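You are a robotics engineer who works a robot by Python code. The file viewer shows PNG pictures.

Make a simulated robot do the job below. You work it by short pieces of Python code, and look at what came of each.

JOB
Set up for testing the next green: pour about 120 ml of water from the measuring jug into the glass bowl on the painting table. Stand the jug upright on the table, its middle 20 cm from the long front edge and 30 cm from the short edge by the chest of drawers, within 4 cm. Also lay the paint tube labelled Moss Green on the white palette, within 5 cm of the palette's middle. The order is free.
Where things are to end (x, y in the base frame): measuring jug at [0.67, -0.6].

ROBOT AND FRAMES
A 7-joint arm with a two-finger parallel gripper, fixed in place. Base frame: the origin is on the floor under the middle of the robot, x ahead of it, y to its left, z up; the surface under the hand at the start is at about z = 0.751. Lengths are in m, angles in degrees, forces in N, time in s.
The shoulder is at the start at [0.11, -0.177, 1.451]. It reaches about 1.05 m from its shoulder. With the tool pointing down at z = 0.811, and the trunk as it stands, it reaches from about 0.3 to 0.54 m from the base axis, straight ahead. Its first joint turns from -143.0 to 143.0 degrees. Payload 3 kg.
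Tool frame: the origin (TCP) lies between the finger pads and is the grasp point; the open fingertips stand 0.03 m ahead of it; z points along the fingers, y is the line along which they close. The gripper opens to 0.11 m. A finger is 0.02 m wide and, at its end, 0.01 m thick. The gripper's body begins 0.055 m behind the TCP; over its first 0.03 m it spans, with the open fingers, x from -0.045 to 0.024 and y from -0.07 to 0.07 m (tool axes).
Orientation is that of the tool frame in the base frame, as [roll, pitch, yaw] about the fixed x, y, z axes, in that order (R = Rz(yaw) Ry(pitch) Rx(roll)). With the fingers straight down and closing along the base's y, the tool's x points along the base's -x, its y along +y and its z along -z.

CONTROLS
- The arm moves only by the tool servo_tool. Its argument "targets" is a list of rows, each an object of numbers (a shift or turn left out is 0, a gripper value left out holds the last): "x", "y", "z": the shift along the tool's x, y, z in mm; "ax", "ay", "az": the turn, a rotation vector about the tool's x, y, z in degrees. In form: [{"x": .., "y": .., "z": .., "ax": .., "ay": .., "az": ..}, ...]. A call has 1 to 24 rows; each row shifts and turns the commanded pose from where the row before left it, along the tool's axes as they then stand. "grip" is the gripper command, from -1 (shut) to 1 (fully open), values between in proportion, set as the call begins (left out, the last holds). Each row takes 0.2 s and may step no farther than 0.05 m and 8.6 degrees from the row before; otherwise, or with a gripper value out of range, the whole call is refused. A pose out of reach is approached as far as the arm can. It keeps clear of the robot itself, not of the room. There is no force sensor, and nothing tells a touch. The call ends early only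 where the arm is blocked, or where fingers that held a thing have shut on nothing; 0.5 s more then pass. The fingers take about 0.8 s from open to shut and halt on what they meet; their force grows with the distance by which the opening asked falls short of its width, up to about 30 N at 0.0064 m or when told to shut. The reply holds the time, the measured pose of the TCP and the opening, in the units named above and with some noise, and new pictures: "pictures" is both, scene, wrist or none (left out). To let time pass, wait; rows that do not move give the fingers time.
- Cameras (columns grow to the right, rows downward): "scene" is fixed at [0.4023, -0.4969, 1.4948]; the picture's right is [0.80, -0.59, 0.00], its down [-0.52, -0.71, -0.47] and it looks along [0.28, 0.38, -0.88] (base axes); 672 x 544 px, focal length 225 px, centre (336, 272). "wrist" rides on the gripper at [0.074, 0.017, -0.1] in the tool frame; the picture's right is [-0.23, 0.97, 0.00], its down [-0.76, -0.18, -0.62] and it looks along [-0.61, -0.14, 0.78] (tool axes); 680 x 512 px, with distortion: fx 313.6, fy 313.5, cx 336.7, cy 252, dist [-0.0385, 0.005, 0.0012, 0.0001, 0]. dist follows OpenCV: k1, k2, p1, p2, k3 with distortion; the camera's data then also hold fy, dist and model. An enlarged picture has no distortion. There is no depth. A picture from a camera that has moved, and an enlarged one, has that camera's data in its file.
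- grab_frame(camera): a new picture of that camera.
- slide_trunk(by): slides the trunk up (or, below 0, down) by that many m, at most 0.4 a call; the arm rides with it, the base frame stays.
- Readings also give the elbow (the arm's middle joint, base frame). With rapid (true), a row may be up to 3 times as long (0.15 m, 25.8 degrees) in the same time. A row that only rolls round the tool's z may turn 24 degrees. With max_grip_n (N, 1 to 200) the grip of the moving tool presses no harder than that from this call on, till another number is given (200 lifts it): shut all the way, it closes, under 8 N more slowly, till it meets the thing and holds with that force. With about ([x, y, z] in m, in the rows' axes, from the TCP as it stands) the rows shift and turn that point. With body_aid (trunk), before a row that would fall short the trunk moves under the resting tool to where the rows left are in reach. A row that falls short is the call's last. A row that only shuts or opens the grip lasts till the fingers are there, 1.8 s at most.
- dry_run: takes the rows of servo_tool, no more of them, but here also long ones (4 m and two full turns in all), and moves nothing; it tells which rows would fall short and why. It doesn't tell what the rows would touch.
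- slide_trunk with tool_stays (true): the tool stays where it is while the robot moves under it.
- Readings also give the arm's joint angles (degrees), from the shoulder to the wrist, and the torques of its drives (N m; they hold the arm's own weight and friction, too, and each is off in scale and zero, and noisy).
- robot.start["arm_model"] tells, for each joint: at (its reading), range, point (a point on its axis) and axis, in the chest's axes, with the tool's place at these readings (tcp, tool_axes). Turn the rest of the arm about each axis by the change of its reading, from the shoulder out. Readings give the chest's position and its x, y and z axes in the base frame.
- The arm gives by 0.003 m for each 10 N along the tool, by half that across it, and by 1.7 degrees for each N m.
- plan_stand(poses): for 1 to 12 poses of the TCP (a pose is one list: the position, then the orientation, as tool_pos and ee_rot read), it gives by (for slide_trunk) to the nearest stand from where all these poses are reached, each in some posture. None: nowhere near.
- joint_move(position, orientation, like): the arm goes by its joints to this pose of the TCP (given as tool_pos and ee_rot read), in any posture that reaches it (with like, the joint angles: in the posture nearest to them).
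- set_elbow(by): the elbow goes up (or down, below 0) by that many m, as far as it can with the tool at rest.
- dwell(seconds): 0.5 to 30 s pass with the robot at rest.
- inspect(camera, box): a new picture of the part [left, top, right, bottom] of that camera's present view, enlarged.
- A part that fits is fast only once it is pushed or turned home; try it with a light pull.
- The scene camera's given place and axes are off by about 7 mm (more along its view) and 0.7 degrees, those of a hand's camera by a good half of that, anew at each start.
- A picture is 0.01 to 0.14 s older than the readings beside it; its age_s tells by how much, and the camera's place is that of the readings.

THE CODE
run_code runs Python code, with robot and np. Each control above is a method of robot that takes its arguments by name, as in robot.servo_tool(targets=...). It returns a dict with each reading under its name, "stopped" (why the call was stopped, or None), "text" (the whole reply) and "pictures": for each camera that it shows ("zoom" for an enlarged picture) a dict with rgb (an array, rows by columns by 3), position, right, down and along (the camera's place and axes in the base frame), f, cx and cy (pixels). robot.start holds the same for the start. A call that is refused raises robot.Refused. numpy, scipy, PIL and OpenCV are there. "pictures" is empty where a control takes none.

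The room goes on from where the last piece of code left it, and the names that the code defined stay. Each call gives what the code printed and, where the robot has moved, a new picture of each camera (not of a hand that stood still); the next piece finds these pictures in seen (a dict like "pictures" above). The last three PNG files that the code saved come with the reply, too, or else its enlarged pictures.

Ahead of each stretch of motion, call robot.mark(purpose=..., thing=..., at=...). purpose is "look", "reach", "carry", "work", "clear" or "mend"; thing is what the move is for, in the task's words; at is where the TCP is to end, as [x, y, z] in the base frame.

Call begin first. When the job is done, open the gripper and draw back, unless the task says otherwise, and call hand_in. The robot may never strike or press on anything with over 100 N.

Request:
begin()

```text
The code runs in /workdir/runs/start0.
time_s: 0.0
tool_pos: [0.6093, 0.1499, 1.156]
ee_rot: [-180.0, -0.2, 180.0]
finger_gap: 0.1098
joint angles: [22.9, 35.7, -35.8, 4.1, 17.4, -37.0, 54.3]
joint torques: [-0.86, 9.93, 3.02, 4.1, 0.1, -0.06, -0.04]
elbow: [0.4799, -0.0271, 1.3781]
trunk travel left (down, up): [-0.758, 0.132]
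chest position: [0.0027, -0.0014, 1.3662]
chest axes: [[1.0, -0.0002, -0.002], [0.0002, 1.0, 0.0007], [0.002, -0.0007, 1.0]]
at 0 s; pictures: scene, wrist
```

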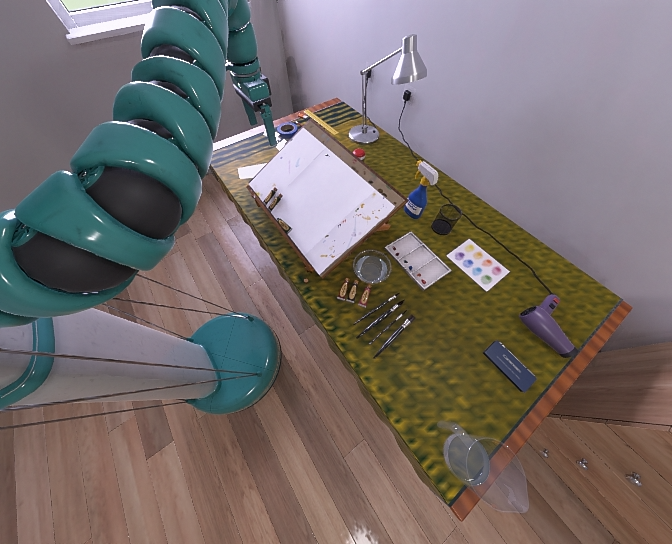

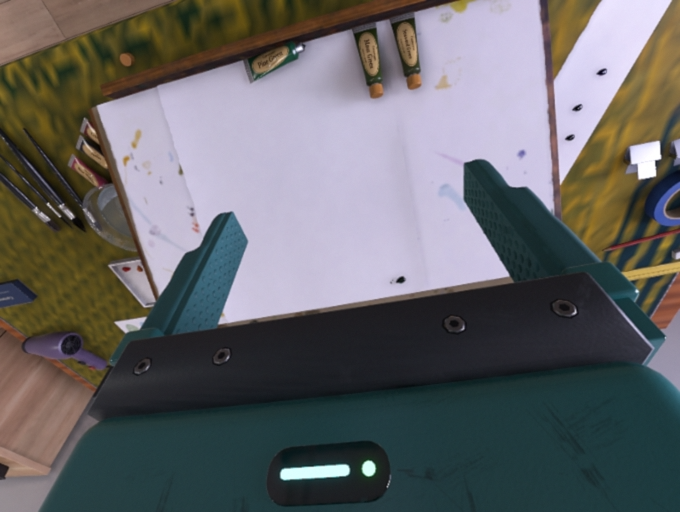

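```python
from PIL import Image
import json
print({k:v for k,v in robot.start.items() if k not in('pictures',)})
for k,p in robot.start['pictures'].items():
    print(k,{a:b for a,b in p.items() if a!='rgb'})
S0=robot.start['pictures']['scene']; W0=robot.start['pictures']['wrist']
def insp(cam,box,name):
    r=robot.inspect(camera=cam,box=box)
    p=r['pictures']['zoom']
    Image.fromarray(p['rgb']).save(name+'.png')
    print(name,p['rgb'].shape,{a:b for a,b in p.items() if a!='rgb'})
    return p
zt=insp('wrist',[235,0,445,130],'zt')
zj=insp('scene',[425,405,545,525],'zj')
zb=insp('scene',[330,220,460,320],'zb')
```

```text
{'stopped': None, 'text': 'time_s: 0.0\ntool_pos: [0.6093, 0.1499, 1.156]\nee_rot: [-180.0, -0.2, 180.0]\nfinger_gap: 0.1098\njoint angles: [22.9, 35.7, -35.8, 4.1, 17.4, -37.0, 54.3]\njoint torques: [-0.86, 9.93, 3.02, 4.1, 0.1, -0.06, -0.04]\nelbow: [0.4799, -0.0271, 1.3781]\ntrunk travel left (down, up): [-0.758, 0.132]\nchest position: [0.0027, -0.0014, 1.3662]\nchest axes: [[1.0, -0.0002, -0.002], [0.0002, 1.0, 0.0007], [0.002, -0.0007, 1.0]]', 'time_s': 0.0, 'tool_pos': [0.6093, 0.1499, 1.156], 'ee_rot': [-180.0, -0.2, 180.0], 'finger_gap': 0.1098, 'joint angles': [22.9, 35.7, -35.8, 4.1, 17.4, -37.0, 54.3], 'joint torques': [-0.86, 9.93, 3.02, 4.1, 0.1, -0.06, -0.04], 'elbow': [0.4799, -0.0271, 1.3781], 'trunk travel left (down, up)': [-0.758, 0.132], 'chest position': [0.0027, -0.0014, 1.3662], 'chest axes': [[1.0, -0.0002, -0.002], [0.0002, 1.0, 0.0007], [0.002, -0.0007, 1.0]], 'arm_model': {'at': [22.85, 35.71, -35.76, 4.11, 17.38, -37.02, 54.33], 'range': [[-141.0, 141.0], [-24.0, 37.0], [-36.0, 36.0], [-17.0, 37.0], [-164.0, 164.0], [-39.0, 39.0], [-172.0, 172.0]], 'point': [[0.107, -0.1762, 0.0855], [0.1993, -0.2151, -0.073], [0.318,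 -0.2238, -0.038], [0.4775, -0.0252, 0.013], [0.5129, 0.0242, 0.0365], [0.6046, 0.1517, -0.012], [0.6048, 0.1516, -0.072]], 'axis': [[0.002, -0.0007, -1.0], [-1.1651, -2.7645, -0.0005], [0.547, -0.2302, -1.9099], [2.8463, -2.5752, 1.1256], [0.5434, 0.7581, 0.3605], [2.4364, -1.7503, 0.0086], [0.003, -0.0007, -1.0]], 'slides': [False, False, False, False, False, False, False], 'tcp': [0.6052, 0.1515, -0.207], 'tool_axes': [[-1.0, 0.0004, -0.003], [0.0004, 1.0, -0.0007], [0.003, -0.0007, -1.0]]}}
scene {'position': array([ 0.4023, -0.4969,  1.4948]), 'right': array([ 0.8049, -0.5934,  0.    ]), 'down': array([-0.524 , -0.7107, -0.4694]), 'along': array([ 0.2786,  0.3778, -0.883 ]), 'f': 225.2, 'cx': 336.0, 'cy': 272.0, 'age_s': 0.104}
wrist {'position': array([0.5352, 0.1682, 1.2562]), 'right': array([2.272e-01, 9.738e-01, 4.000e-04]), 'down': array([ 0.7633, -0.1783,  0.621 ]), 'along': array([ 0.6048, -0.1408, -0.7839]), 'f': 313.6, 'cx': 336.7, 'cy': 252.0, 'fy': 313.5, 'dist': array([-0.0385,  0.005 ,  0.0012,  0.0001,  0.    ]), 'model': 'radial', 'age_s': 0.105}
zt (513, 680, 3) {'position': array([0.5352, 0.1682, 1.2562]), 'right': array([2.272e-01, 9.738e-01, 4.000e-04]), 'down': array([ 0.7633, -0.1783,  0.621 ]), 'along': array([ 0.6048, -0.1408, -0.7839]), 'f': 985.7, 'cx': 329.2, 'cy': 858.5, 'age_s': 0.105}
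zj (544, 672, 3) {'position': array([ 0.4023, -0.4969,  1.4948]), 'right': array([ 0.8049, -0.5934,  0.    ]), 'down': array([-0.524 , -0.7107, -0.4694]), 'along': array([ 0.2786,  0.3778, -0.883 ]), 'f': 1020.9, 'cx': -339.5, 'cy': -602.9, 'age_s': 0.104}
zb (544, 672, 3) {'position': array([ 0.4023, -0.4969,  1.4948]), 'right': array([ 0.8049, -0.5934,  0.    ]), 'down': array([-0.524 , -0.7107, -0.4694]), 'along': array([ 0.2786,  0.3778, -0.883 ]), 'f': 1164.1, 'cx': 31.0, 'cy': 282.3, 'age_s': 0.104}
at 0 s; pictures: zt.png, zj.png, zb.png
```

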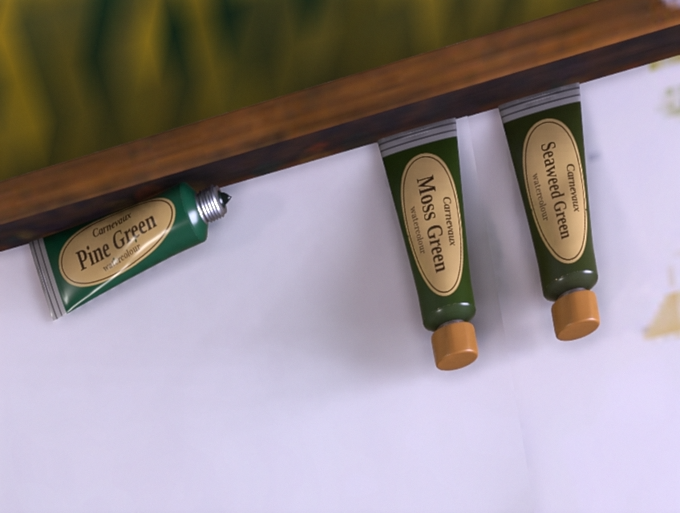

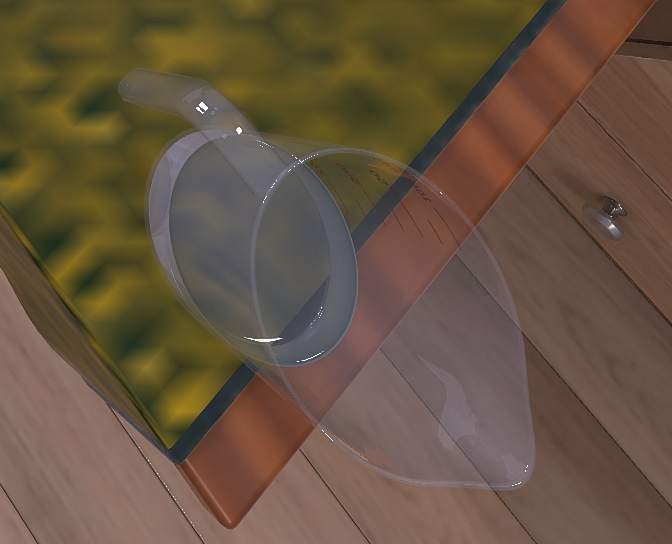

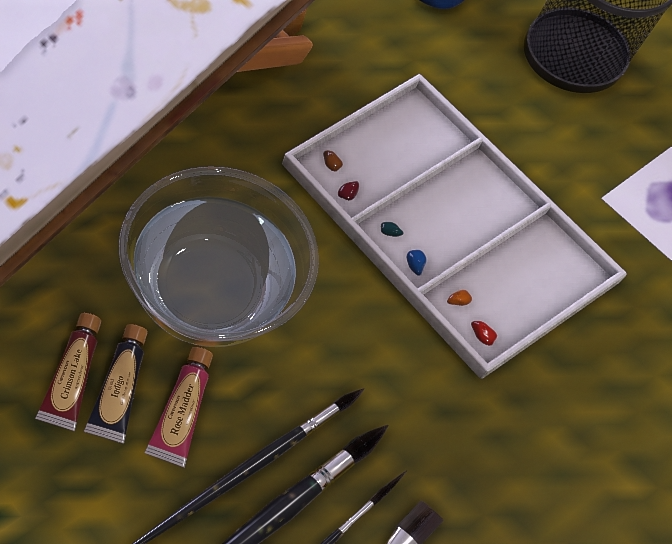

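```python
import cv2
from scipy.spatial.transform import Rotation as Rot
def ray(p,u,v):
    if 'dist' in p and p['dist'] is not None:
        K=np.array([[p['f'],0,p['cx']],[0,p['fy'],p['cy']],[0,0,1.]])
        x,y=cv2.undistortPoints(np.array([[[u,v]]],float),K,np.array(p['dist'],float))[0,0]
    else:
        x=(u-p['cx'])/p['f']; y=(v-p['cy'])/p['f']
    d=x*np.array(p['right'])+y*np.array(p['down'])+np.array(p['along'])
    return np.array(p['position']),d/np.linalg.norm(d)
def onz(p,u,v,z=0.751):
    o,d=ray(p,u,v); return o+d*(z-o[2])/d[2]
def proj(p,P):
    P=np.atleast_2d(P)-np.array(p['position'])
    c=np.stack([P@p['right'],P@p['down'],P@p['along']],1)
    if 'dist' in p and p['dist'] is not None:
        K=np.array([[p['f'],0,p['cx']],[0,p['fy'],p['cy']],[0,0,1.]])
        return cv2.projectPoints(c,np.zeros(3),np.zeros(3),K,np.array(p['dist'],float))[0][:,0]
    return np.stack([c[:,0]/c[:,2]*p['f']+p['cx'],c[:,1]/c[:,2]*p['f']+p['cy']],1)
def tri(*obs):
    A=np.zeros((3,3));b=np.zeros(3);R=[]
    for p,u,v in obs:
        o,d=ray(p,u,v);M=np.eye(3)-np.outer(d,d);A+=M;b+=M@o;R.append((o,M))
    X=np.linalg.solve(A,b)
    return X,[np.linalg.norm(M@(X-o)) for o,M in R]
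np.set_printoptions(precision=4,suppress=True,linewidth=150)
for n,uv in dict(c1=(461,520),c2=(632,306),c3=(337,98),c4=(210,147),jug=(463,457),bowl=(371,268),pal=(418,261)).items():
    print(n,onz(S0,*uv))
zj2=insp('scene',[465,428,510,464],'zj2')
zst=insp('scene',[240,170,320,245],'zst')
zall=insp('scene',[200,80,480,380],'zall')
```

```text
c1 [ 0.4811 -0.887   0.751 ]
c2 [ 1.3828 -0.8942  0.751 ]
c3 [1.3844 0.8244 0.751 ]
c4 [0.5446 0.8227 0.751 ]
jug [ 0.5794 -0.8139  0.751 ]
bowl [ 0.7535 -0.2433  0.751 ]
pal [ 0.9188 -0.327   0.751 ]
zj2 (544, 672, 3) {'position': array([ 0.4023, -0.4969,  1.4948]), 'right': array([ 0.8049, -0.5934,  0.    ]), 'down': array([-0.524 , -0.7107, -0.4694]), 'along': array([ 0.2786,  0.3778, -0.883 ]), 'f': 3362.9, 'cx': -1926.4, 'cy': -2326.4, 'age_s': 0.104}
zst (544, 672, 3) {'position': array([ 0.4023, -0.4969,  1.4948]), 'right': array([ 0.8049, -0.5934,  0.    ]), 'down': array([-0.524 , -0.7107, -0.4694]), 'along': array([ 0.2786,  0.3778, -0.883 ]), 'f': 1633.4, 'cx': 742.2, 'cy': 739.8, 'age_s': 0.104}
zall (544, 672, 3) {'position': array([ 0.4023, -0.4969,  1.4948]), 'right': array([ 0.8049, -0.5934,  0.    ]), 'down': array([-0.524 , -0.7107, -0.4694]), 'along': array([ 0.2786,  0.3778, -0.883 ]), 'f': 408.4, 'cx': 328.7, 'cy': 348.2, 'age_s': 0.104}
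at 0 s; pictures: zj2.png, zst.png, zall.png
```

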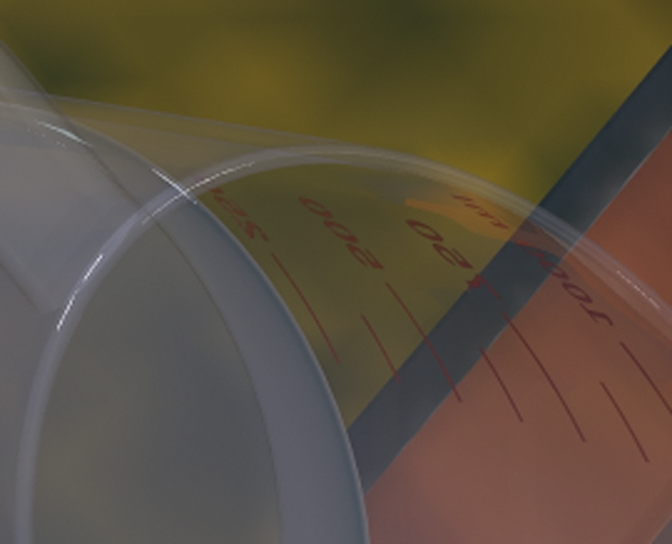

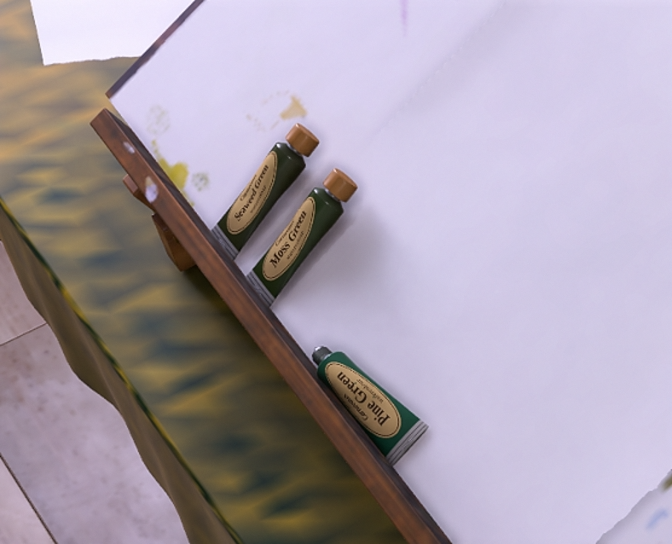

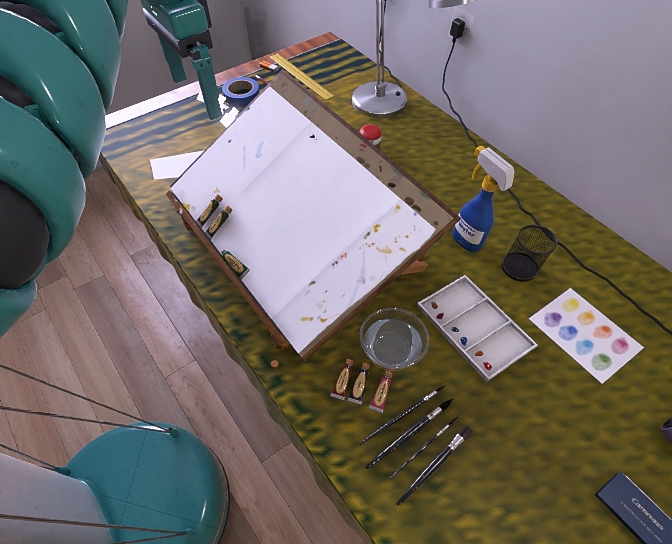

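```python
zjA=insp('scene',[430,415,500,490],'zjA')
zjB=insp('scene',[460,430,535,520],'zjB')
zbw=insp('scene',[346,243,396,290],'zbw')
```

```text
zjA (544, 672, 3) {'position': array([ 0.4023, -0.4969,  1.4948]), 'right': array([ 0.8049, -0.5934,  0.    ]), 'down': array([-0.524 , -0.7107, -0.4694]), 'along': array([ 0.2786,  0.3778, -0.883 ]), 'f': 1633.4, 'cx': -599.7, 'cy': -1037.2, 'age_s': 0.104}
zjB (544, 672, 3) {'position': array([ 0.4023, -0.4969,  1.4948]), 'right': array([ 0.8049, -0.5934,  0.    ]), 'down': array([-0.524 , -0.7107, -0.4694]), 'along': array([ 0.2786,  0.3778, -0.883 ]), 'f': 1361.2, 'cx': -640.2, 'cy': -955.0, 'age_s': 0.104}
zbw (544, 672, 3) {'position': array([ 0.4023, -0.4969,  1.4948]), 'right': array([ 0.8049, -0.5934,  0.    ]), 'down': array([-0.524 , -0.7107, -0.4694]), 'along': array([ 0.2786,  0.3778, -0.883 ]), 'f': 2606.5, 'cx': -69.1, 'cy': 335.7, 'age_s': 0.104}
at 0 s; pictures: zjA.png, zjB.png, zbw.png
```

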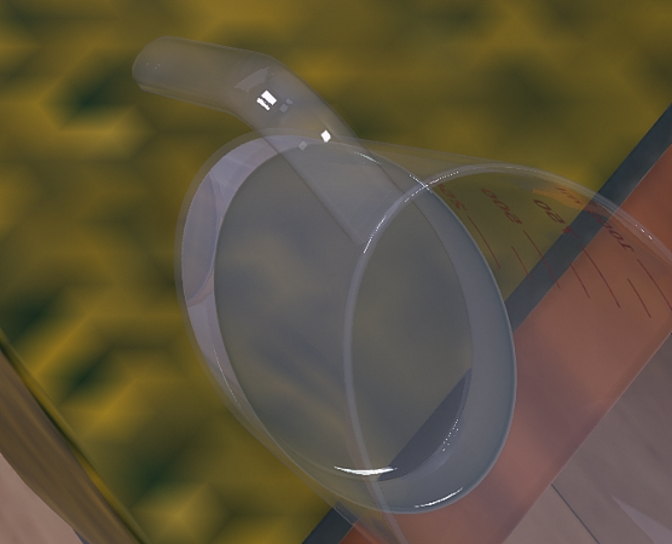

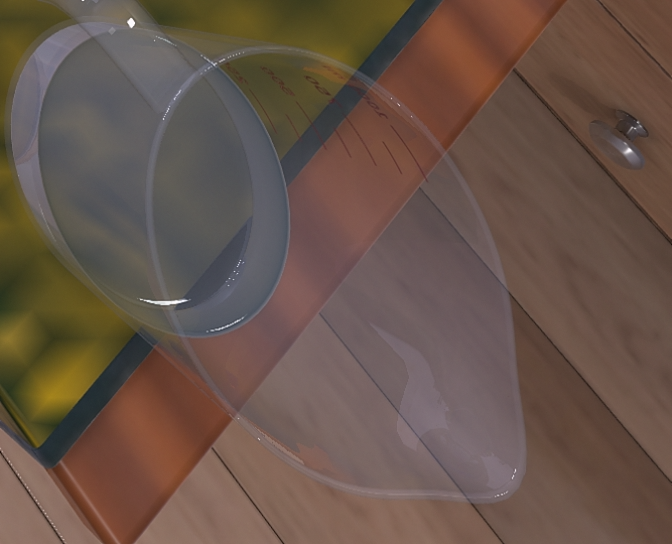

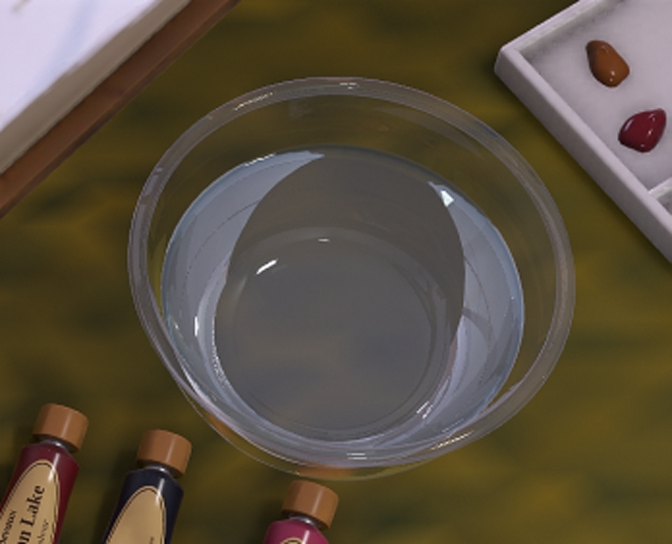

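```python
def rect(p,x0,x1,y0,y1,z=0.751,s=3000,name=None,grid=0.02,gain=None):
    # image: rows = -x (x1 at top), cols = -y (y1 at left)
    H=int((x1-x0)*s);W=int((y1-y0)*s)
    X,Y=np.meshgrid(x1-np.arange(H)/s,y1-np.arange(W)/s,indexing='ij')
    uv=proj(p,np.stack([X.ravel(),Y.ravel(),np.full(X.size,z)],1)).astype(np.float32)
    im=cv2.remap(np.ascontiguousarray(p['rgb']),uv[:,0].reshape(H,W),uv[:,1].reshape(H,W),cv2.INTER_CUBIC)
    if gain: im=np.clip((im.astype(float)-gain[0])*gain[1],0,255).astype(np.uint8)
    if grid:
        for x in np.arange(np.ceil(x0/grid)*grid,x1,grid):
            r=int(round((x1-x)*s));cv2.line(im,(0,r),(12,r),(255,255,255),1);cv2.putText(im,'%.2f'%x,(14,r+4),0,0.4,(255,255,255),1)
        for y in np.arange(np.ceil(y0/grid)*grid,y1,grid):
            c=int(round((y1-y)*s));cv2.line(im,(c,0),(c,12),(255,255,255),1);cv2.putText(im,'%.2f'%y,(c-18,24),0,0.4,(255,255,255),1)
    if name: Image.fromarray(im).save(name+'.png')
    return im
rect(zj,0.50,0.74,-1.02,-0.68,s=3000,name='rj',gain=(30,2))
rect(zbw,0.67,0.85,-0.33,-0.15,s=4500,name='rb',gain=(20,1.6))
rect(S0,0.4,1.45,-1.0,0.5,s=700,name='rall',grid=0.1)
```

```text
at 0 s; pictures: rj.png, rb.png, rall.png
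```

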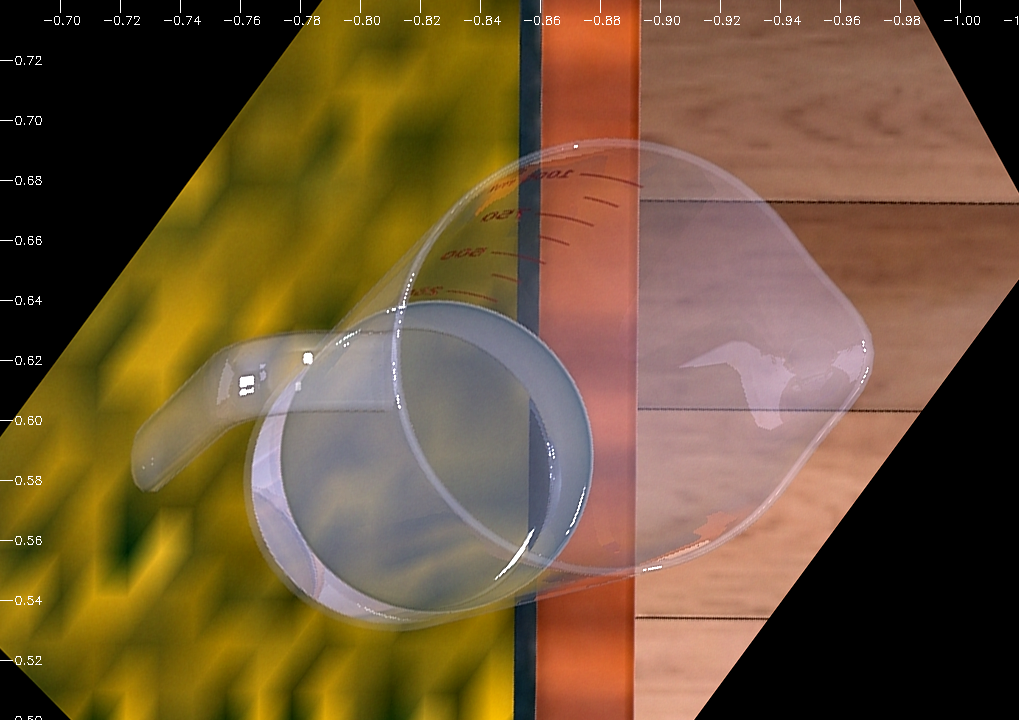

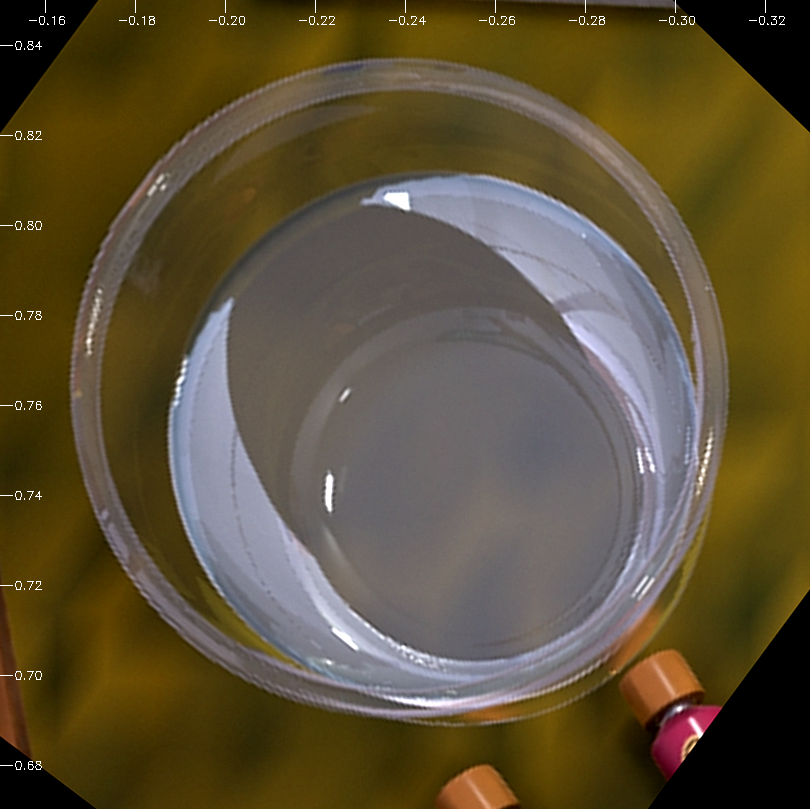

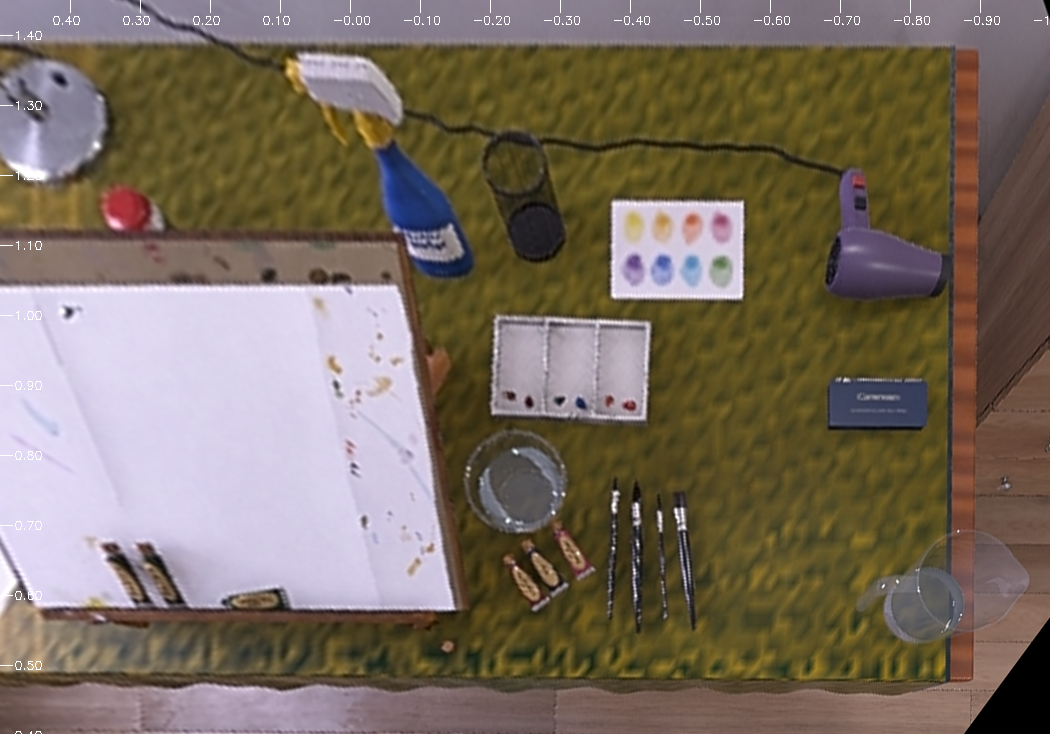

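```python
zt2=insp('wrist',[330,5,445,105],'zt2')
zst2=insp('scene',[258,182,290,210],'zst2')
zw_l=insp('wrist',[50,40,200,320],'zw_l')
```

```text
zt2 (513, 680, 3) {'position': array([0.5352, 0.1682, 1.2562]), 'right': array([0.2272, 0.9738, 0.0004]), 'down': array([ 0.7633, -0.1783,  0.621 ]), 'along': array([ 0.6048, -0.1408, -0.7839]), 'f': 1514.5, 'cx': 87.3, 'cy': 1230.4, 'age_s': 0.105}
zst2 (544, 672, 3) {'position': array([ 0.4023, -0.4969,  1.4948]), 'right': array([ 0.8049, -0.5934,  0.    ]), 'down': array([-0.524 , -0.7107, -0.4694]), 'along': array([ 0.2786,  0.3778, -0.883 ]), 'f': 3603.2, 'cx': 1328.0, 'cy': 1488.0, 'age_s': 0.104}
zw_l (513, 680, 3) {'position': array([0.5352, 0.1682, 1.2562]), 'right': array([0.2272, 0.9738, 0.0004]), 'down': array([ 0.7633, -0.1783,  0.621 ]), 'along': array([ 0.6048, -0.1408, -0.7839]), 'f': 549.7, 'cx': 646.1, 'cy': 390.7, 'age_s': 0.105}
at 0 s; pictures: zt2.png, zst2.png, zw_l.png
```

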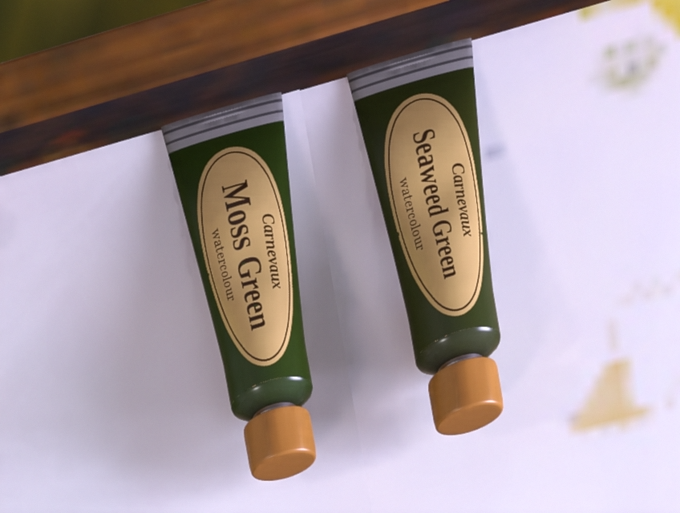

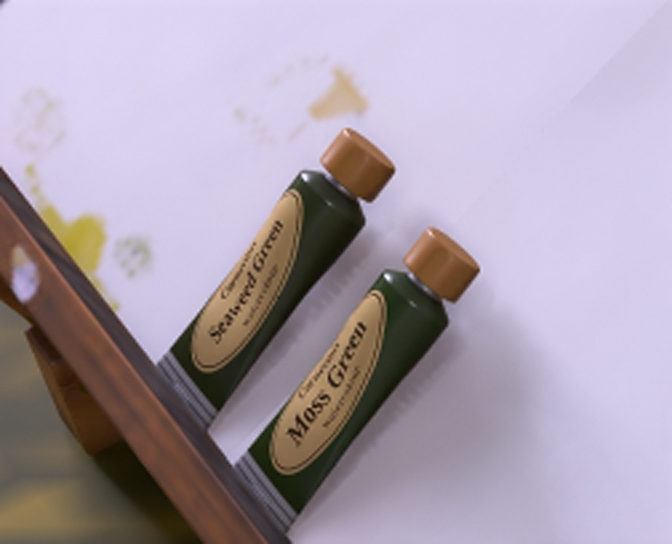

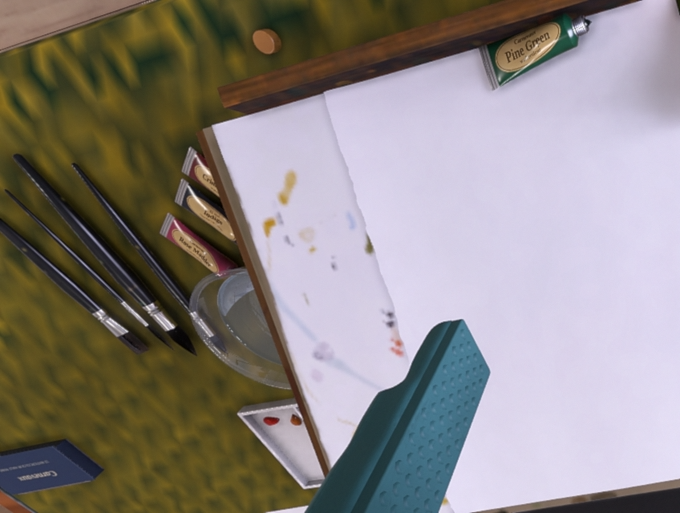

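```python
feat={
'moss_cap':[(zt2,280,442),(zst2,442,265)],
'sea_cap':[(zt2,465,396),(zst2,358,165)],
'moss_lab_top':[(zt2,265,366),(zst2,381,291)],
'moss_lab_bot':[(zt2,231,147),(zst2,277,470)],
'moss_crimpL':[(zt2,282,93),(zst2,232,467)],
'moss_crimpR':[(zt2,163,130),(zst2,285,535)],
'spot1':[(zt2,630,62),(zst2,133,257)],
'spot2':[(zt2,610,405),(zst2,338,100)],
'capTable':[(zw_l,266,41),(zall,275,363.5)],
'brushtip':[(zw_l,196,354),(zb,388,425)],
'red':[(zw_l,271,421),(zb,484,332)],
'palc':[(zw_l,238,413),(zb,484,374)],
'blk':[(W0,401,280),(zall,313,136.5)],
'greyspot':[(zw_l,323,351),(zb,123,88)],
'yel':[(zw_l,269,226),(zb,16,202)],
'rose':[(zw_l,161,233),(zb,185,466)],
'pine':[(zt,228,198),(zst,316,349)],
}
for k,o in feat.items():
    X,e=tri(*o);print(k,X,np.round(e,4))
```

```text
moss_cap [0.6304 0.1961 0.8388] [0.006 0.006]
sea_cap [0.6313 0.2421 0.8368] [0.0063 0.0063]
moss_lab_top [0.6127 0.1947 0.8416] [0.0061 0.0061]
moss_lab_bot [0.5718 0.1959 0.8042] [0.0071 0.0071]
moss_crimpL [0.5645 0.2101 0.7981] [0.0072 0.0072]
moss_crimpR [0.5646 0.1807 0.7987] [0.0067 0.0067]
spot1 [0.5782 0.2917 0.799 ] [0.0079 0.0079]
spot2 [0.6438 0.2802 0.8246] [0.0057 0.0057]
capTable [ 0.5244 -0.1379  0.7433] [0.0058 0.0058]
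brushtip [ 0.7677 -0.41    0.7423] [0.0033 0.0033]
red [ 0.8791 -0.399   0.7353] [0.0019 0.0019]
palc [ 0.8524 -0.4225  0.7417] [0.0005 0.0005]
blk [0.8643 0.188  0.9244] [0.0008 0.0008]
greyspot [ 0.7285 -0.1528  0.8776] [0.0029 0.0029]
yel [ 0.6343 -0.1604  0.8356] [0.0036 0.0036]
rose [ 0.6392 -0.348   0.734 ] [0.0034 0.0034]
pine [0.5669 0.1225 0.8162] [0.0062 0.0062]
at 0 s; pictures: none, as the robot has not moved
```

```python
zsg=insp('scene',[225,70,295,155],'zsg')
zfL=insp('wrist',[160,195,280,335],'zfL')
zfR=insp('wrist',[450,145,610,295],'zfR')
```

```text
zsg (544, 672, 3) {'position': array([ 0.4023, -0.4969,  1.4948]), 'right': array([ 0.8049, -0.5934,  0.    ]), 'down': array([-0.524 , -0.7107, -0.4694]), 'along': array([ 0.2786,  0.3778, -0.883 ]), 'f': 1441.3, 'cx': 822.4, 'cy': 1292.8, 'age_s': 0.104}
zfL (513, 680, 3) {'position': array([0.5352, 0.1682, 1.2562]), 'right': array([0.2272, 0.9738, 0.0004]), 'down': array([ 0.7633, -0.1783,  0.621 ]), 'along': array([ 0.6048, -0.1408, -0.7839]), 'f': 1133.4, 'cx': 766.3, 'cy': 209.2, 'age_s': 0.105}
zfR (513, 680, 3) {'position': array([0.5352, 0.1682, 1.2562]), 'right': array([0.2272, 0.9738, 0.0004]), 'down': array([ 0.7633, -0.1783,  0.621 ]), 'along': array([ 0.6048, -0.1408, -0.7839]), 'f': 1039.2, 'cx': -316.7, 'cy': 367.6, 'age_s': 0.105}
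at 0 s; pictures: zsg.png, zfL.png, zfR.png
```

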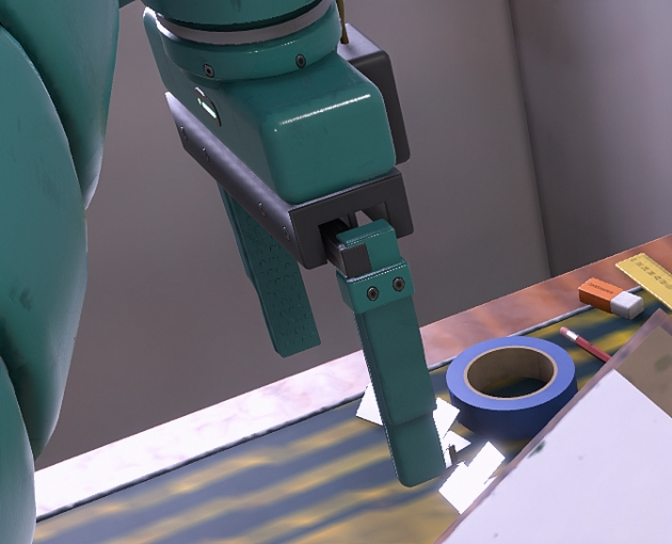

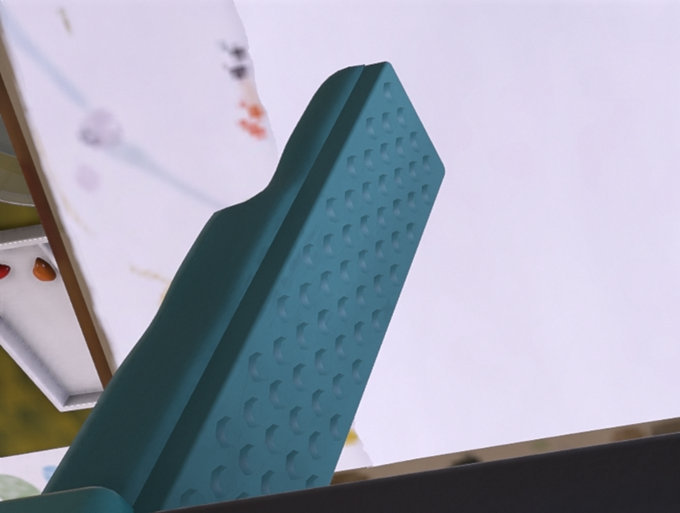

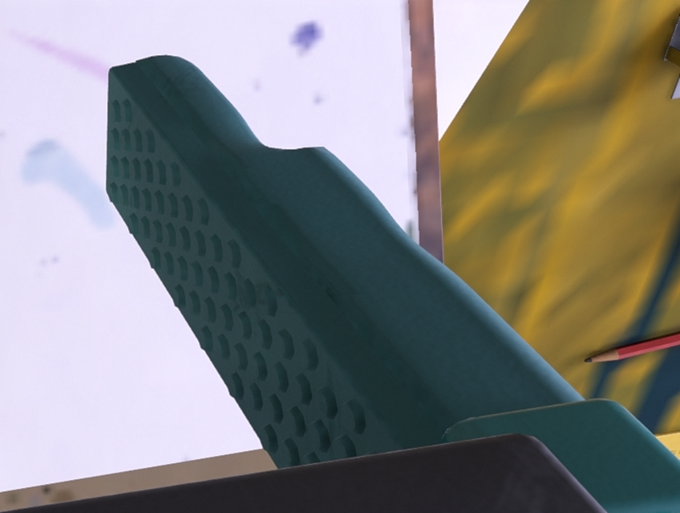

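```python
def Rof(e): return Rot.from_euler('xyz',e,degrees=True).as_matrix()
def eul(R): return Rot.from_matrix(R).as_euler('xyz',degrees=True)
P0=np.array(robot.start['tool_pos']);R0=Rof(robot.start['ee_rot'])
tips=np.array([[.01,-.055,.03],[-.01,-.055,.03],[.01,.055,.03],[-.01,.055,.03]])
T=P0+tips@R0.T
print(proj(zfL,T[:2]),proj(zfR,T[2:]),proj(zsg,T))
print(proj(zsg,P0+np.array([[.01,-.065,.03],[-.01,-.065,.03]])@R0.T))
print('cam in tool',R0.T@(W0['position']-P0),R0.T@W0['right'],R0.T@W0['down'],R0.T@W0['along'])
AM=robot.start['arm_model']
A_at=np.array(AM['at']);A_rng=np.array(AM['range']);A_pt=np.array(AM['point']);A_ax=np.array(AM['axis'])
C0=np.array(robot.start['chest position']);CA=np.array(robot.start['chest axes']).T
def fk(q,chest=C0,pts=False):
    R=np.eye(3);t=np.zeros(3);J=[]
    for i in range(7):
        J.append(R@A_pt[i]+t)
        Ri=Rot.from_rotvec(A_ax[i]*np.radians(q[i]-A_at[i])).as_matrix()
        t=R@(A_pt[i]-Ri@A_pt[i])+t;R=R@Ri
    p=chest+CA@(R@np.array(AM['tcp'])+t);Rt=CA@R@np.array(AM['tool_axes']).T
    if pts: return p,Rt,chest+np.array(J)@CA.T
    return p,Rt
print(fk(robot.start['joint angles'],pts=True))
```

```text
[[339.4452  67.2796]
 [402.778  183.5558]] [[ 68.2947  72.2713]
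 [ 68.5934 203.6495]] [[362.6276 456.0958]
 [404.9312 439.1301]
 [246.5023 335.4282]
 [287.1109 320.589 ]]
[[373.9818 467.8941]
 [416.4436 450.7129]]
cam in tool [ 0.0744  0.0183 -0.0999] [-0.2272  0.9738 -0.0012] [-0.7611 -0.1783 -0.6237] [-0.6075 -0.1408  0.7818]
(array([0.6072, 0.1501, 1.1576]), array([[-1.    , -0.0003,  0.0003],
       [-0.0003,  1.    ,  0.0004],
       [-0.0003,  0.0004, -1.    ]]), array([[ 0.1098, -0.1777,  1.4514],
       [ 0.2018, -0.2166,  1.2927],
       [ 0.3206, -0.2254,  1.3273],
       [ 0.4801, -0.0268,  1.378 ],
       [ 0.5156,  0.0226,  1.4014],
       [ 0.6071,  0.1501,  1.3526],
       [ 0.6072,  0.1501,  1.2926]]))
at 0 s; pictures: none, as the robot has not moved
```

```python
zc2=insp('scene',[595,280,645,330],'zc2')
zc3=insp('scene',[265,85,365,165],'zc3')
zw_r=insp('wrist',[520,0,680,300],'zw_r')
```

```text
zc2 (544, 672, 3) {'position': array([ 0.4023, -0.4969,  1.4948]), 'right': array([ 0.8049, -0.5934,  0.    ]), 'down': array([-0.524 , -0.7107, -0.4694]), 'along': array([ 0.2786,  0.3778, -0.883 ]), 'f': 2450.1, 'cx': -2753.9, 'cy': -87.0, 'age_s': 0.104}
zc3 (544, 672, 3) {'position': array([ 0.4023, -0.4969,  1.4948]), 'right': array([ 0.8049, -0.5934,  0.    ]), 'down': array([-0.524 , -0.7107, -0.4694]), 'along': array([ 0.2786,  0.3778, -0.883 ]), 'f': 1513.3, 'cx': 477.1, 'cy': 1259.8, 'age_s': 0.104}
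zw_r (513, 680, 3) {'position': array([0.5352, 0.1682, 1.2562]), 'right': array([0.2272, 0.9738, 0.0004]), 'down': array([ 0.7633, -0.1783,  0.621 ]), 'along': array([ 0.6048, -0.1408, -0.7839]), 'f': 505.0, 'cx': 86.2, 'cy': 433.3, 'age_s': 0.105}
at 0 s; pictures: zc2.png, zc3.png, zw_r.png
```

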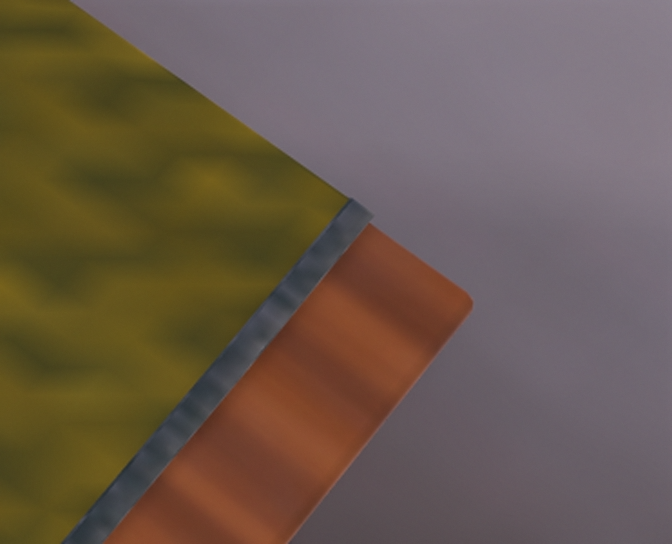

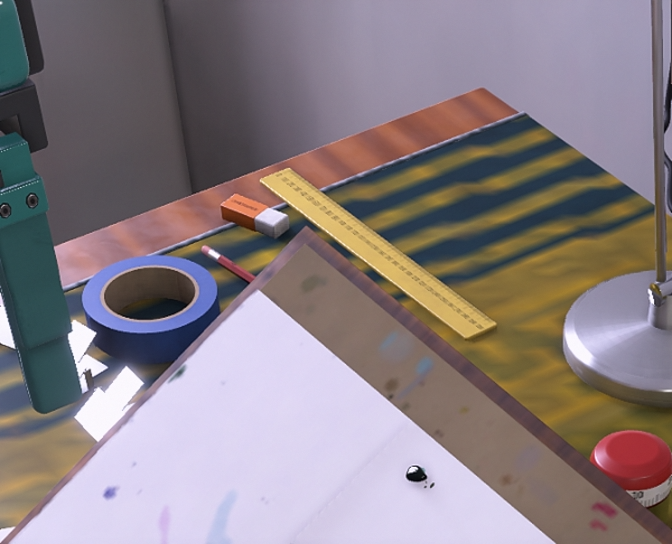

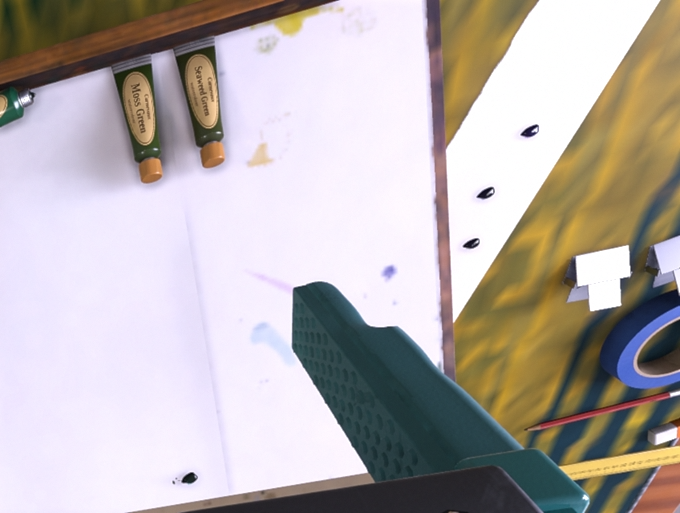

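```python
from scipy.optimize import least_squares
CAMT=np.array([0.074,0.0175,-0.1])
RC=np.stack([R0.T@W0['right'],R0.T@W0['down'],R0.T@W0['along']],1)  # camera axes in tool
def is_scene(p): return np.linalg.norm(np.array(p['position'])-S0['position'])<1e-3
def axes(p): return np.stack([p['right'],p['down'],p['along']],1)
def cor(p,c=None):
    c=CAL if c is None else c
    k=c[:6] if is_scene(p) else c[6:12]
    A=axes(p);q=dict(p);q['position']=np.array(p['position'])+A@k[:3]
    B=A@Rot.from_rotvec(k[3:]).as_matrix()
    q['right'],q['down'],q['along']=B.T
    return q
feat['blk']=[(zw_r,190,478),(zc3,416,473)]
feat['purple']=[(zw_r,389,272),(zc3,111,493)]
feat['pencil']=[(zw_r,669,395),(zc3,219,258)]
zprior={'capTable':(0.759,0.003),'rose':(0.756,0.003),'brushtip':(0.757,0.003),'pencil':(0.755,0.002),'red':(0.757,0.003)}
known=[(zfL,387,61,T[0],0.0006),(zfL,446,171,T[1],0.0006),(zfR,109,67,T[2],0.0006),(zfR,107,191,T[3],0.0006),
       (zsg,282,358,T[2],0.0015),(zsg,321,344,T[3],0.0015)]
corners=[(zj,230,533),(zc2,477,301),(zc3,484,87)]
def perp(p,u,v,X):
    o,d=ray(p,u,v);w=X-o;return w-d*(w@d),np.linalg.norm(w)
def BA(verbose=True):
    names=list(feat)
    x0=np.concatenate([np.zeros(12)]+[tri(*feat[n])[0] for n in names])
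    def res(x):
        c=x[:12];r=[c[:3]/np.array([.005,.005,.008]),c[3:6]/np.radians(.55),c[6:9]/np.array([.003,.003,.005]),c[9:12]/np.radians(.35)]
        cache={}
        def cc(p):
            if id(p) not in cache: cache[id(p)]=cor(p,c)
            return cache[id(p)]
        for i,n in enumerate(names):
            X=x[12+3*i:15+3*i]
            for p,u,v in feat[n]:
                e,D=perp(cc(p),u,v,X);r.append(e/np.hypot(0.0006,D*1.2/p['f']))
            if n in zprior: r.append([(X[2]-zprior[n][0])/zprior[n][1]])
        for p,u,v,X,s in known:
            r.append(perp(cc(p),u,v,X)[0]/s)
        Cn=[onz(cc(p),u,v,0.749) for p,u,v in corners]
        r.append([(Cn[0][0]-0.47)/.004,(Cn[0][1]+0.90)/.004,(Cn[0][1]-Cn[1][1])/.004,(Cn[1][0]-Cn[2][0])/.008])
        a=Cn[1]-Cn[0];b=Cn[2]-Cn[1];r.append([a@b/np.linalg.norm(a)/np.linalg.norm(b)/0.002])
        return np.concatenate(r)
    s=least_squares(res,x0,loss='soft_l1',x_scale=0.005)
    c=s.x[:12]
    if verbose:
        print('cost',s.cost,'scene',c[:3],np.degrees(c[3:6]),'wrist',c[6:9],np.degrees(c[9:]))
        for n in names:
            X,e=tri(*[(cor(p,c),u,v) for p,u,v in feat[n]]);print(n,X,np.round(e,4))
        for p,u,v,X,s_ in known: print(perp(cor(p,c),u,v,X)[0])
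        print([onz(cor(p,c),u,v,0.749) for p,u,v in corners])
    return c
CAL=BA()
```

```text
cost 10.067466213590317 scene [-0.005  -0.0033 -0.0126] [-0.1288 -0.3835 -0.1742] wrist [-0.004   0.0009 -0.0018] [-0.2378 -0.6324 -0.0331]
moss_cap [0.6196 0.1872 0.862 ] [0.0002 0.0002]
sea_cap [0.6199 0.2304 0.8617] [0.0001 0.0001]
moss_lab_top [0.6026 0.1862 0.864 ] [0. 0.]
moss_lab_bot [0.5633 0.1879 0.8257] [0.0001 0.0001]
moss_crimpL [0.5562 0.2015 0.8198] [0.0001 0.0001]
moss_crimpR [0.5564 0.1734 0.8197] [0.0003 0.0003]
spot1 [0.569  0.2787 0.8235] [0.0001 0.0001]
spot2 [0.6313 0.2656 0.8519] [0.0006 0.0006]
capTable [ 0.5174 -0.1386  0.7594] [0.0005 0.0005]
brushtip [ 0.7567 -0.4075  0.7604] [0.001 0.001]
red [ 0.8654 -0.3962  0.7549] [0. 0.]
palc [ 0.8395 -0.4195  0.7608] [0.0014 0.0014]
blk [0.8408 0.178  0.9491] [0.0006 0.0006]
greyspot [ 0.7181 -0.1517  0.8932] [0.0006 0.0006]
yel [ 0.6258 -0.1597  0.8511] [0. 0.]
rose [ 0.6305 -0.3466  0.7508] [0.0001 0.0001]
pine [0.5589 0.1174 0.8356] [0.0003 0.0003]
purple [0.721  0.3455 0.892 ] [0.0004 0.0004]
pencil [1.0292 0.7602 0.7504] [0.0003 0.0003]
[-0.0003  0.0002 -0.0002]
[0.0003 0.0001 0.0001]
[-0.0004 -0.0001 -0.0002]
[ 0.0004 -0.0003  0.0002]
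[-0.0001  0.0002  0.0004]
[0.0003 0.0002 0.0006]
[array([ 0.4731, -0.8964,  0.749 ]), array([ 1.3842, -0.897 ,  0.749 ]), array([1.3855, 0.8558, 0.749 ])]
at 0 s; pictures: none, as the robot has not moved
```

```python
Q0=np.array(robot.start['joint angles'])
def ik(p,R,q0=Q0,dz=0.0,w=1e-3):
    ch=C0+[0,0,dz]
    mid=A_rng.mean(1);half=(A_rng[:,1]-A_rng[:,0])/2
    def r(q):
        pp,RR=fk(q,ch)
        return np.concatenate([pp-p,0.3*Rot.from_matrix(RR@R.T).as_rotvec(),w*(q-q0)/half])
    s=least_squares(r,np.clip(q0,A_rng[:,0]+.01,A_rng[:,1]-.01),bounds=(A_rng[:,0],A_rng[:,1]),x_scale=half)
    return s.x,np.linalg.norm(s.fun[:3]),np.degrees(np.linalg.norm(s.fun[3:6])/0.3)
for q in ([0,0,0,0,0,0,0],[0,0,0,-17,0,0,0],[0,0,0,37,0,0,0],[0,30,0,0,0,0,0],[0,-24,0,0,0,0,0],[0,0,30,0,0,0,0]):
    p,R,J=fk(np.array(q,float),pts=True);print(q,p,R[:,2],R[:,0]);print(J)
zbc=cor(zb)
for uv in [(283,157),(420,73),(627,272),(484,374)]: print('pal',onz(zbc,*uv,0.766))
rect(cor(zj),0.50,0.72,-1.0,-0.70,s=3000,name='rj',gain=(30,2))
rect(cor(zb),0.64,1.02,-0.46,-0.15,s=2500,name='rb',z=0.755)
```

```text
[0, 0, 0, 0, 0, 0, 0] [ 0.1358 -0.1395  0.5271] [-0.      0.0002 -1.    ] [-1.      0.0003  0.    ]
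[[ 0.1098 -0.1777  1.4514]
 [ 0.2097 -0.1777  1.2927]
 [ 0.2097 -0.1396  1.1746]
 [ 0.2376 -0.1396  0.9163]
 [ 0.2377 -0.1396  0.8512]
 [ 0.1358 -0.1395  0.7221]
 [ 0.1358 -0.1395  0.6621]]
[0, 0, 0, -17, 0, 0, 0] [-0.1614 -0.1395  0.865 ] [-0.9272  0.0003 -0.3746] [-0.3746 -0.      0.9272]
[[ 0.1098 -0.1777  1.4514]
 [ 0.2097 -0.1777  1.2927]
 [ 0.2097 -0.1396  1.1746]
 [ 0.2376 -0.1396  0.9163]
 [ 0.1772 -0.1396  0.8919]
 [ 0.0195 -0.1395  0.938 ]
 [-0.0362 -0.1395  0.9156]]
[0, 0, 0, 37, 0, 0, 0] [ 0.5303 -0.1397  1.1924] [ 0.5299 -0.0002  0.848 ] [ 0.848  -0.0001 -0.5299]
[[ 0.1098 -0.1777  1.4514]
 [ 0.2097 -0.1777  1.2927]
 [ 0.2097 -0.1396  1.1746]
 [ 0.2376 -0.1396  0.9163]
 [ 0.2722 -0.1396  0.9716]
 [ 0.4269 -0.1396  1.027 ]
 [ 0.4587 -0.1397  1.0779]]
[0, 30, 0, 0, 0, 0, 0] [ 0.9752 -0.1397  1.2187] [ 1.     -0.0001 -0.    ] [-0.      0.0001 -1.    ]
[[ 0.1098 -0.1777  1.4514]
 [ 0.2097 -0.1777  1.2927]
 [ 0.3277 -0.1397  1.2926]
 [ 0.586  -0.1397  1.3206]
 [ 0.6512 -0.1397  1.3206]
 [ 0.7802 -0.1397  1.2188]
 [ 0.8402 -0.1397  1.2187]]
[0, -24, 0, 0, 0, 0, 0] [-0.5412 -0.1393  1.1264] [-0.9511  0.0004 -0.309 ] [-0.309   0.0001  0.9511]
[[ 0.1098 -0.1777  1.4514]
 [ 0.2097 -0.1777  1.2927]
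 [ 0.0974 -0.1396  1.2562]
 [-0.1396 -0.1395  1.1498]
 [-0.2016 -0.1395  1.1296]
 [-0.3557 -0.1394  1.1866]
 [-0.4128 -0.1394  1.1681]]
[0, 0, 30, 0, 0, 0, 0] [ 0.1356 -0.7002  0.8507] [-0.0003 -0.8659 -0.5002] [-1.      0.0004 -0.0001]
[[ 0.1098 -0.1777  1.4514]
 [ 0.2097 -0.1777  1.2927]
 [ 0.2097 -0.1396  1.1746]
 [ 0.2376 -0.3633  1.0454]
 [ 0.2376 -0.4197  1.0128]
 [ 0.1357 -0.5314  0.9482]
 [ 0.1356 -0.5833  0.9183]]
pal [ 0.8435 -0.2037  0.766 ]
pal [ 0.9849 -0.208   0.766 ]
pal [ 0.9769 -0.4249  0.766 ]
pal [ 0.8349 -0.4201  0.766 ]
at 0 s; pictures: rj.png, rb.png
```

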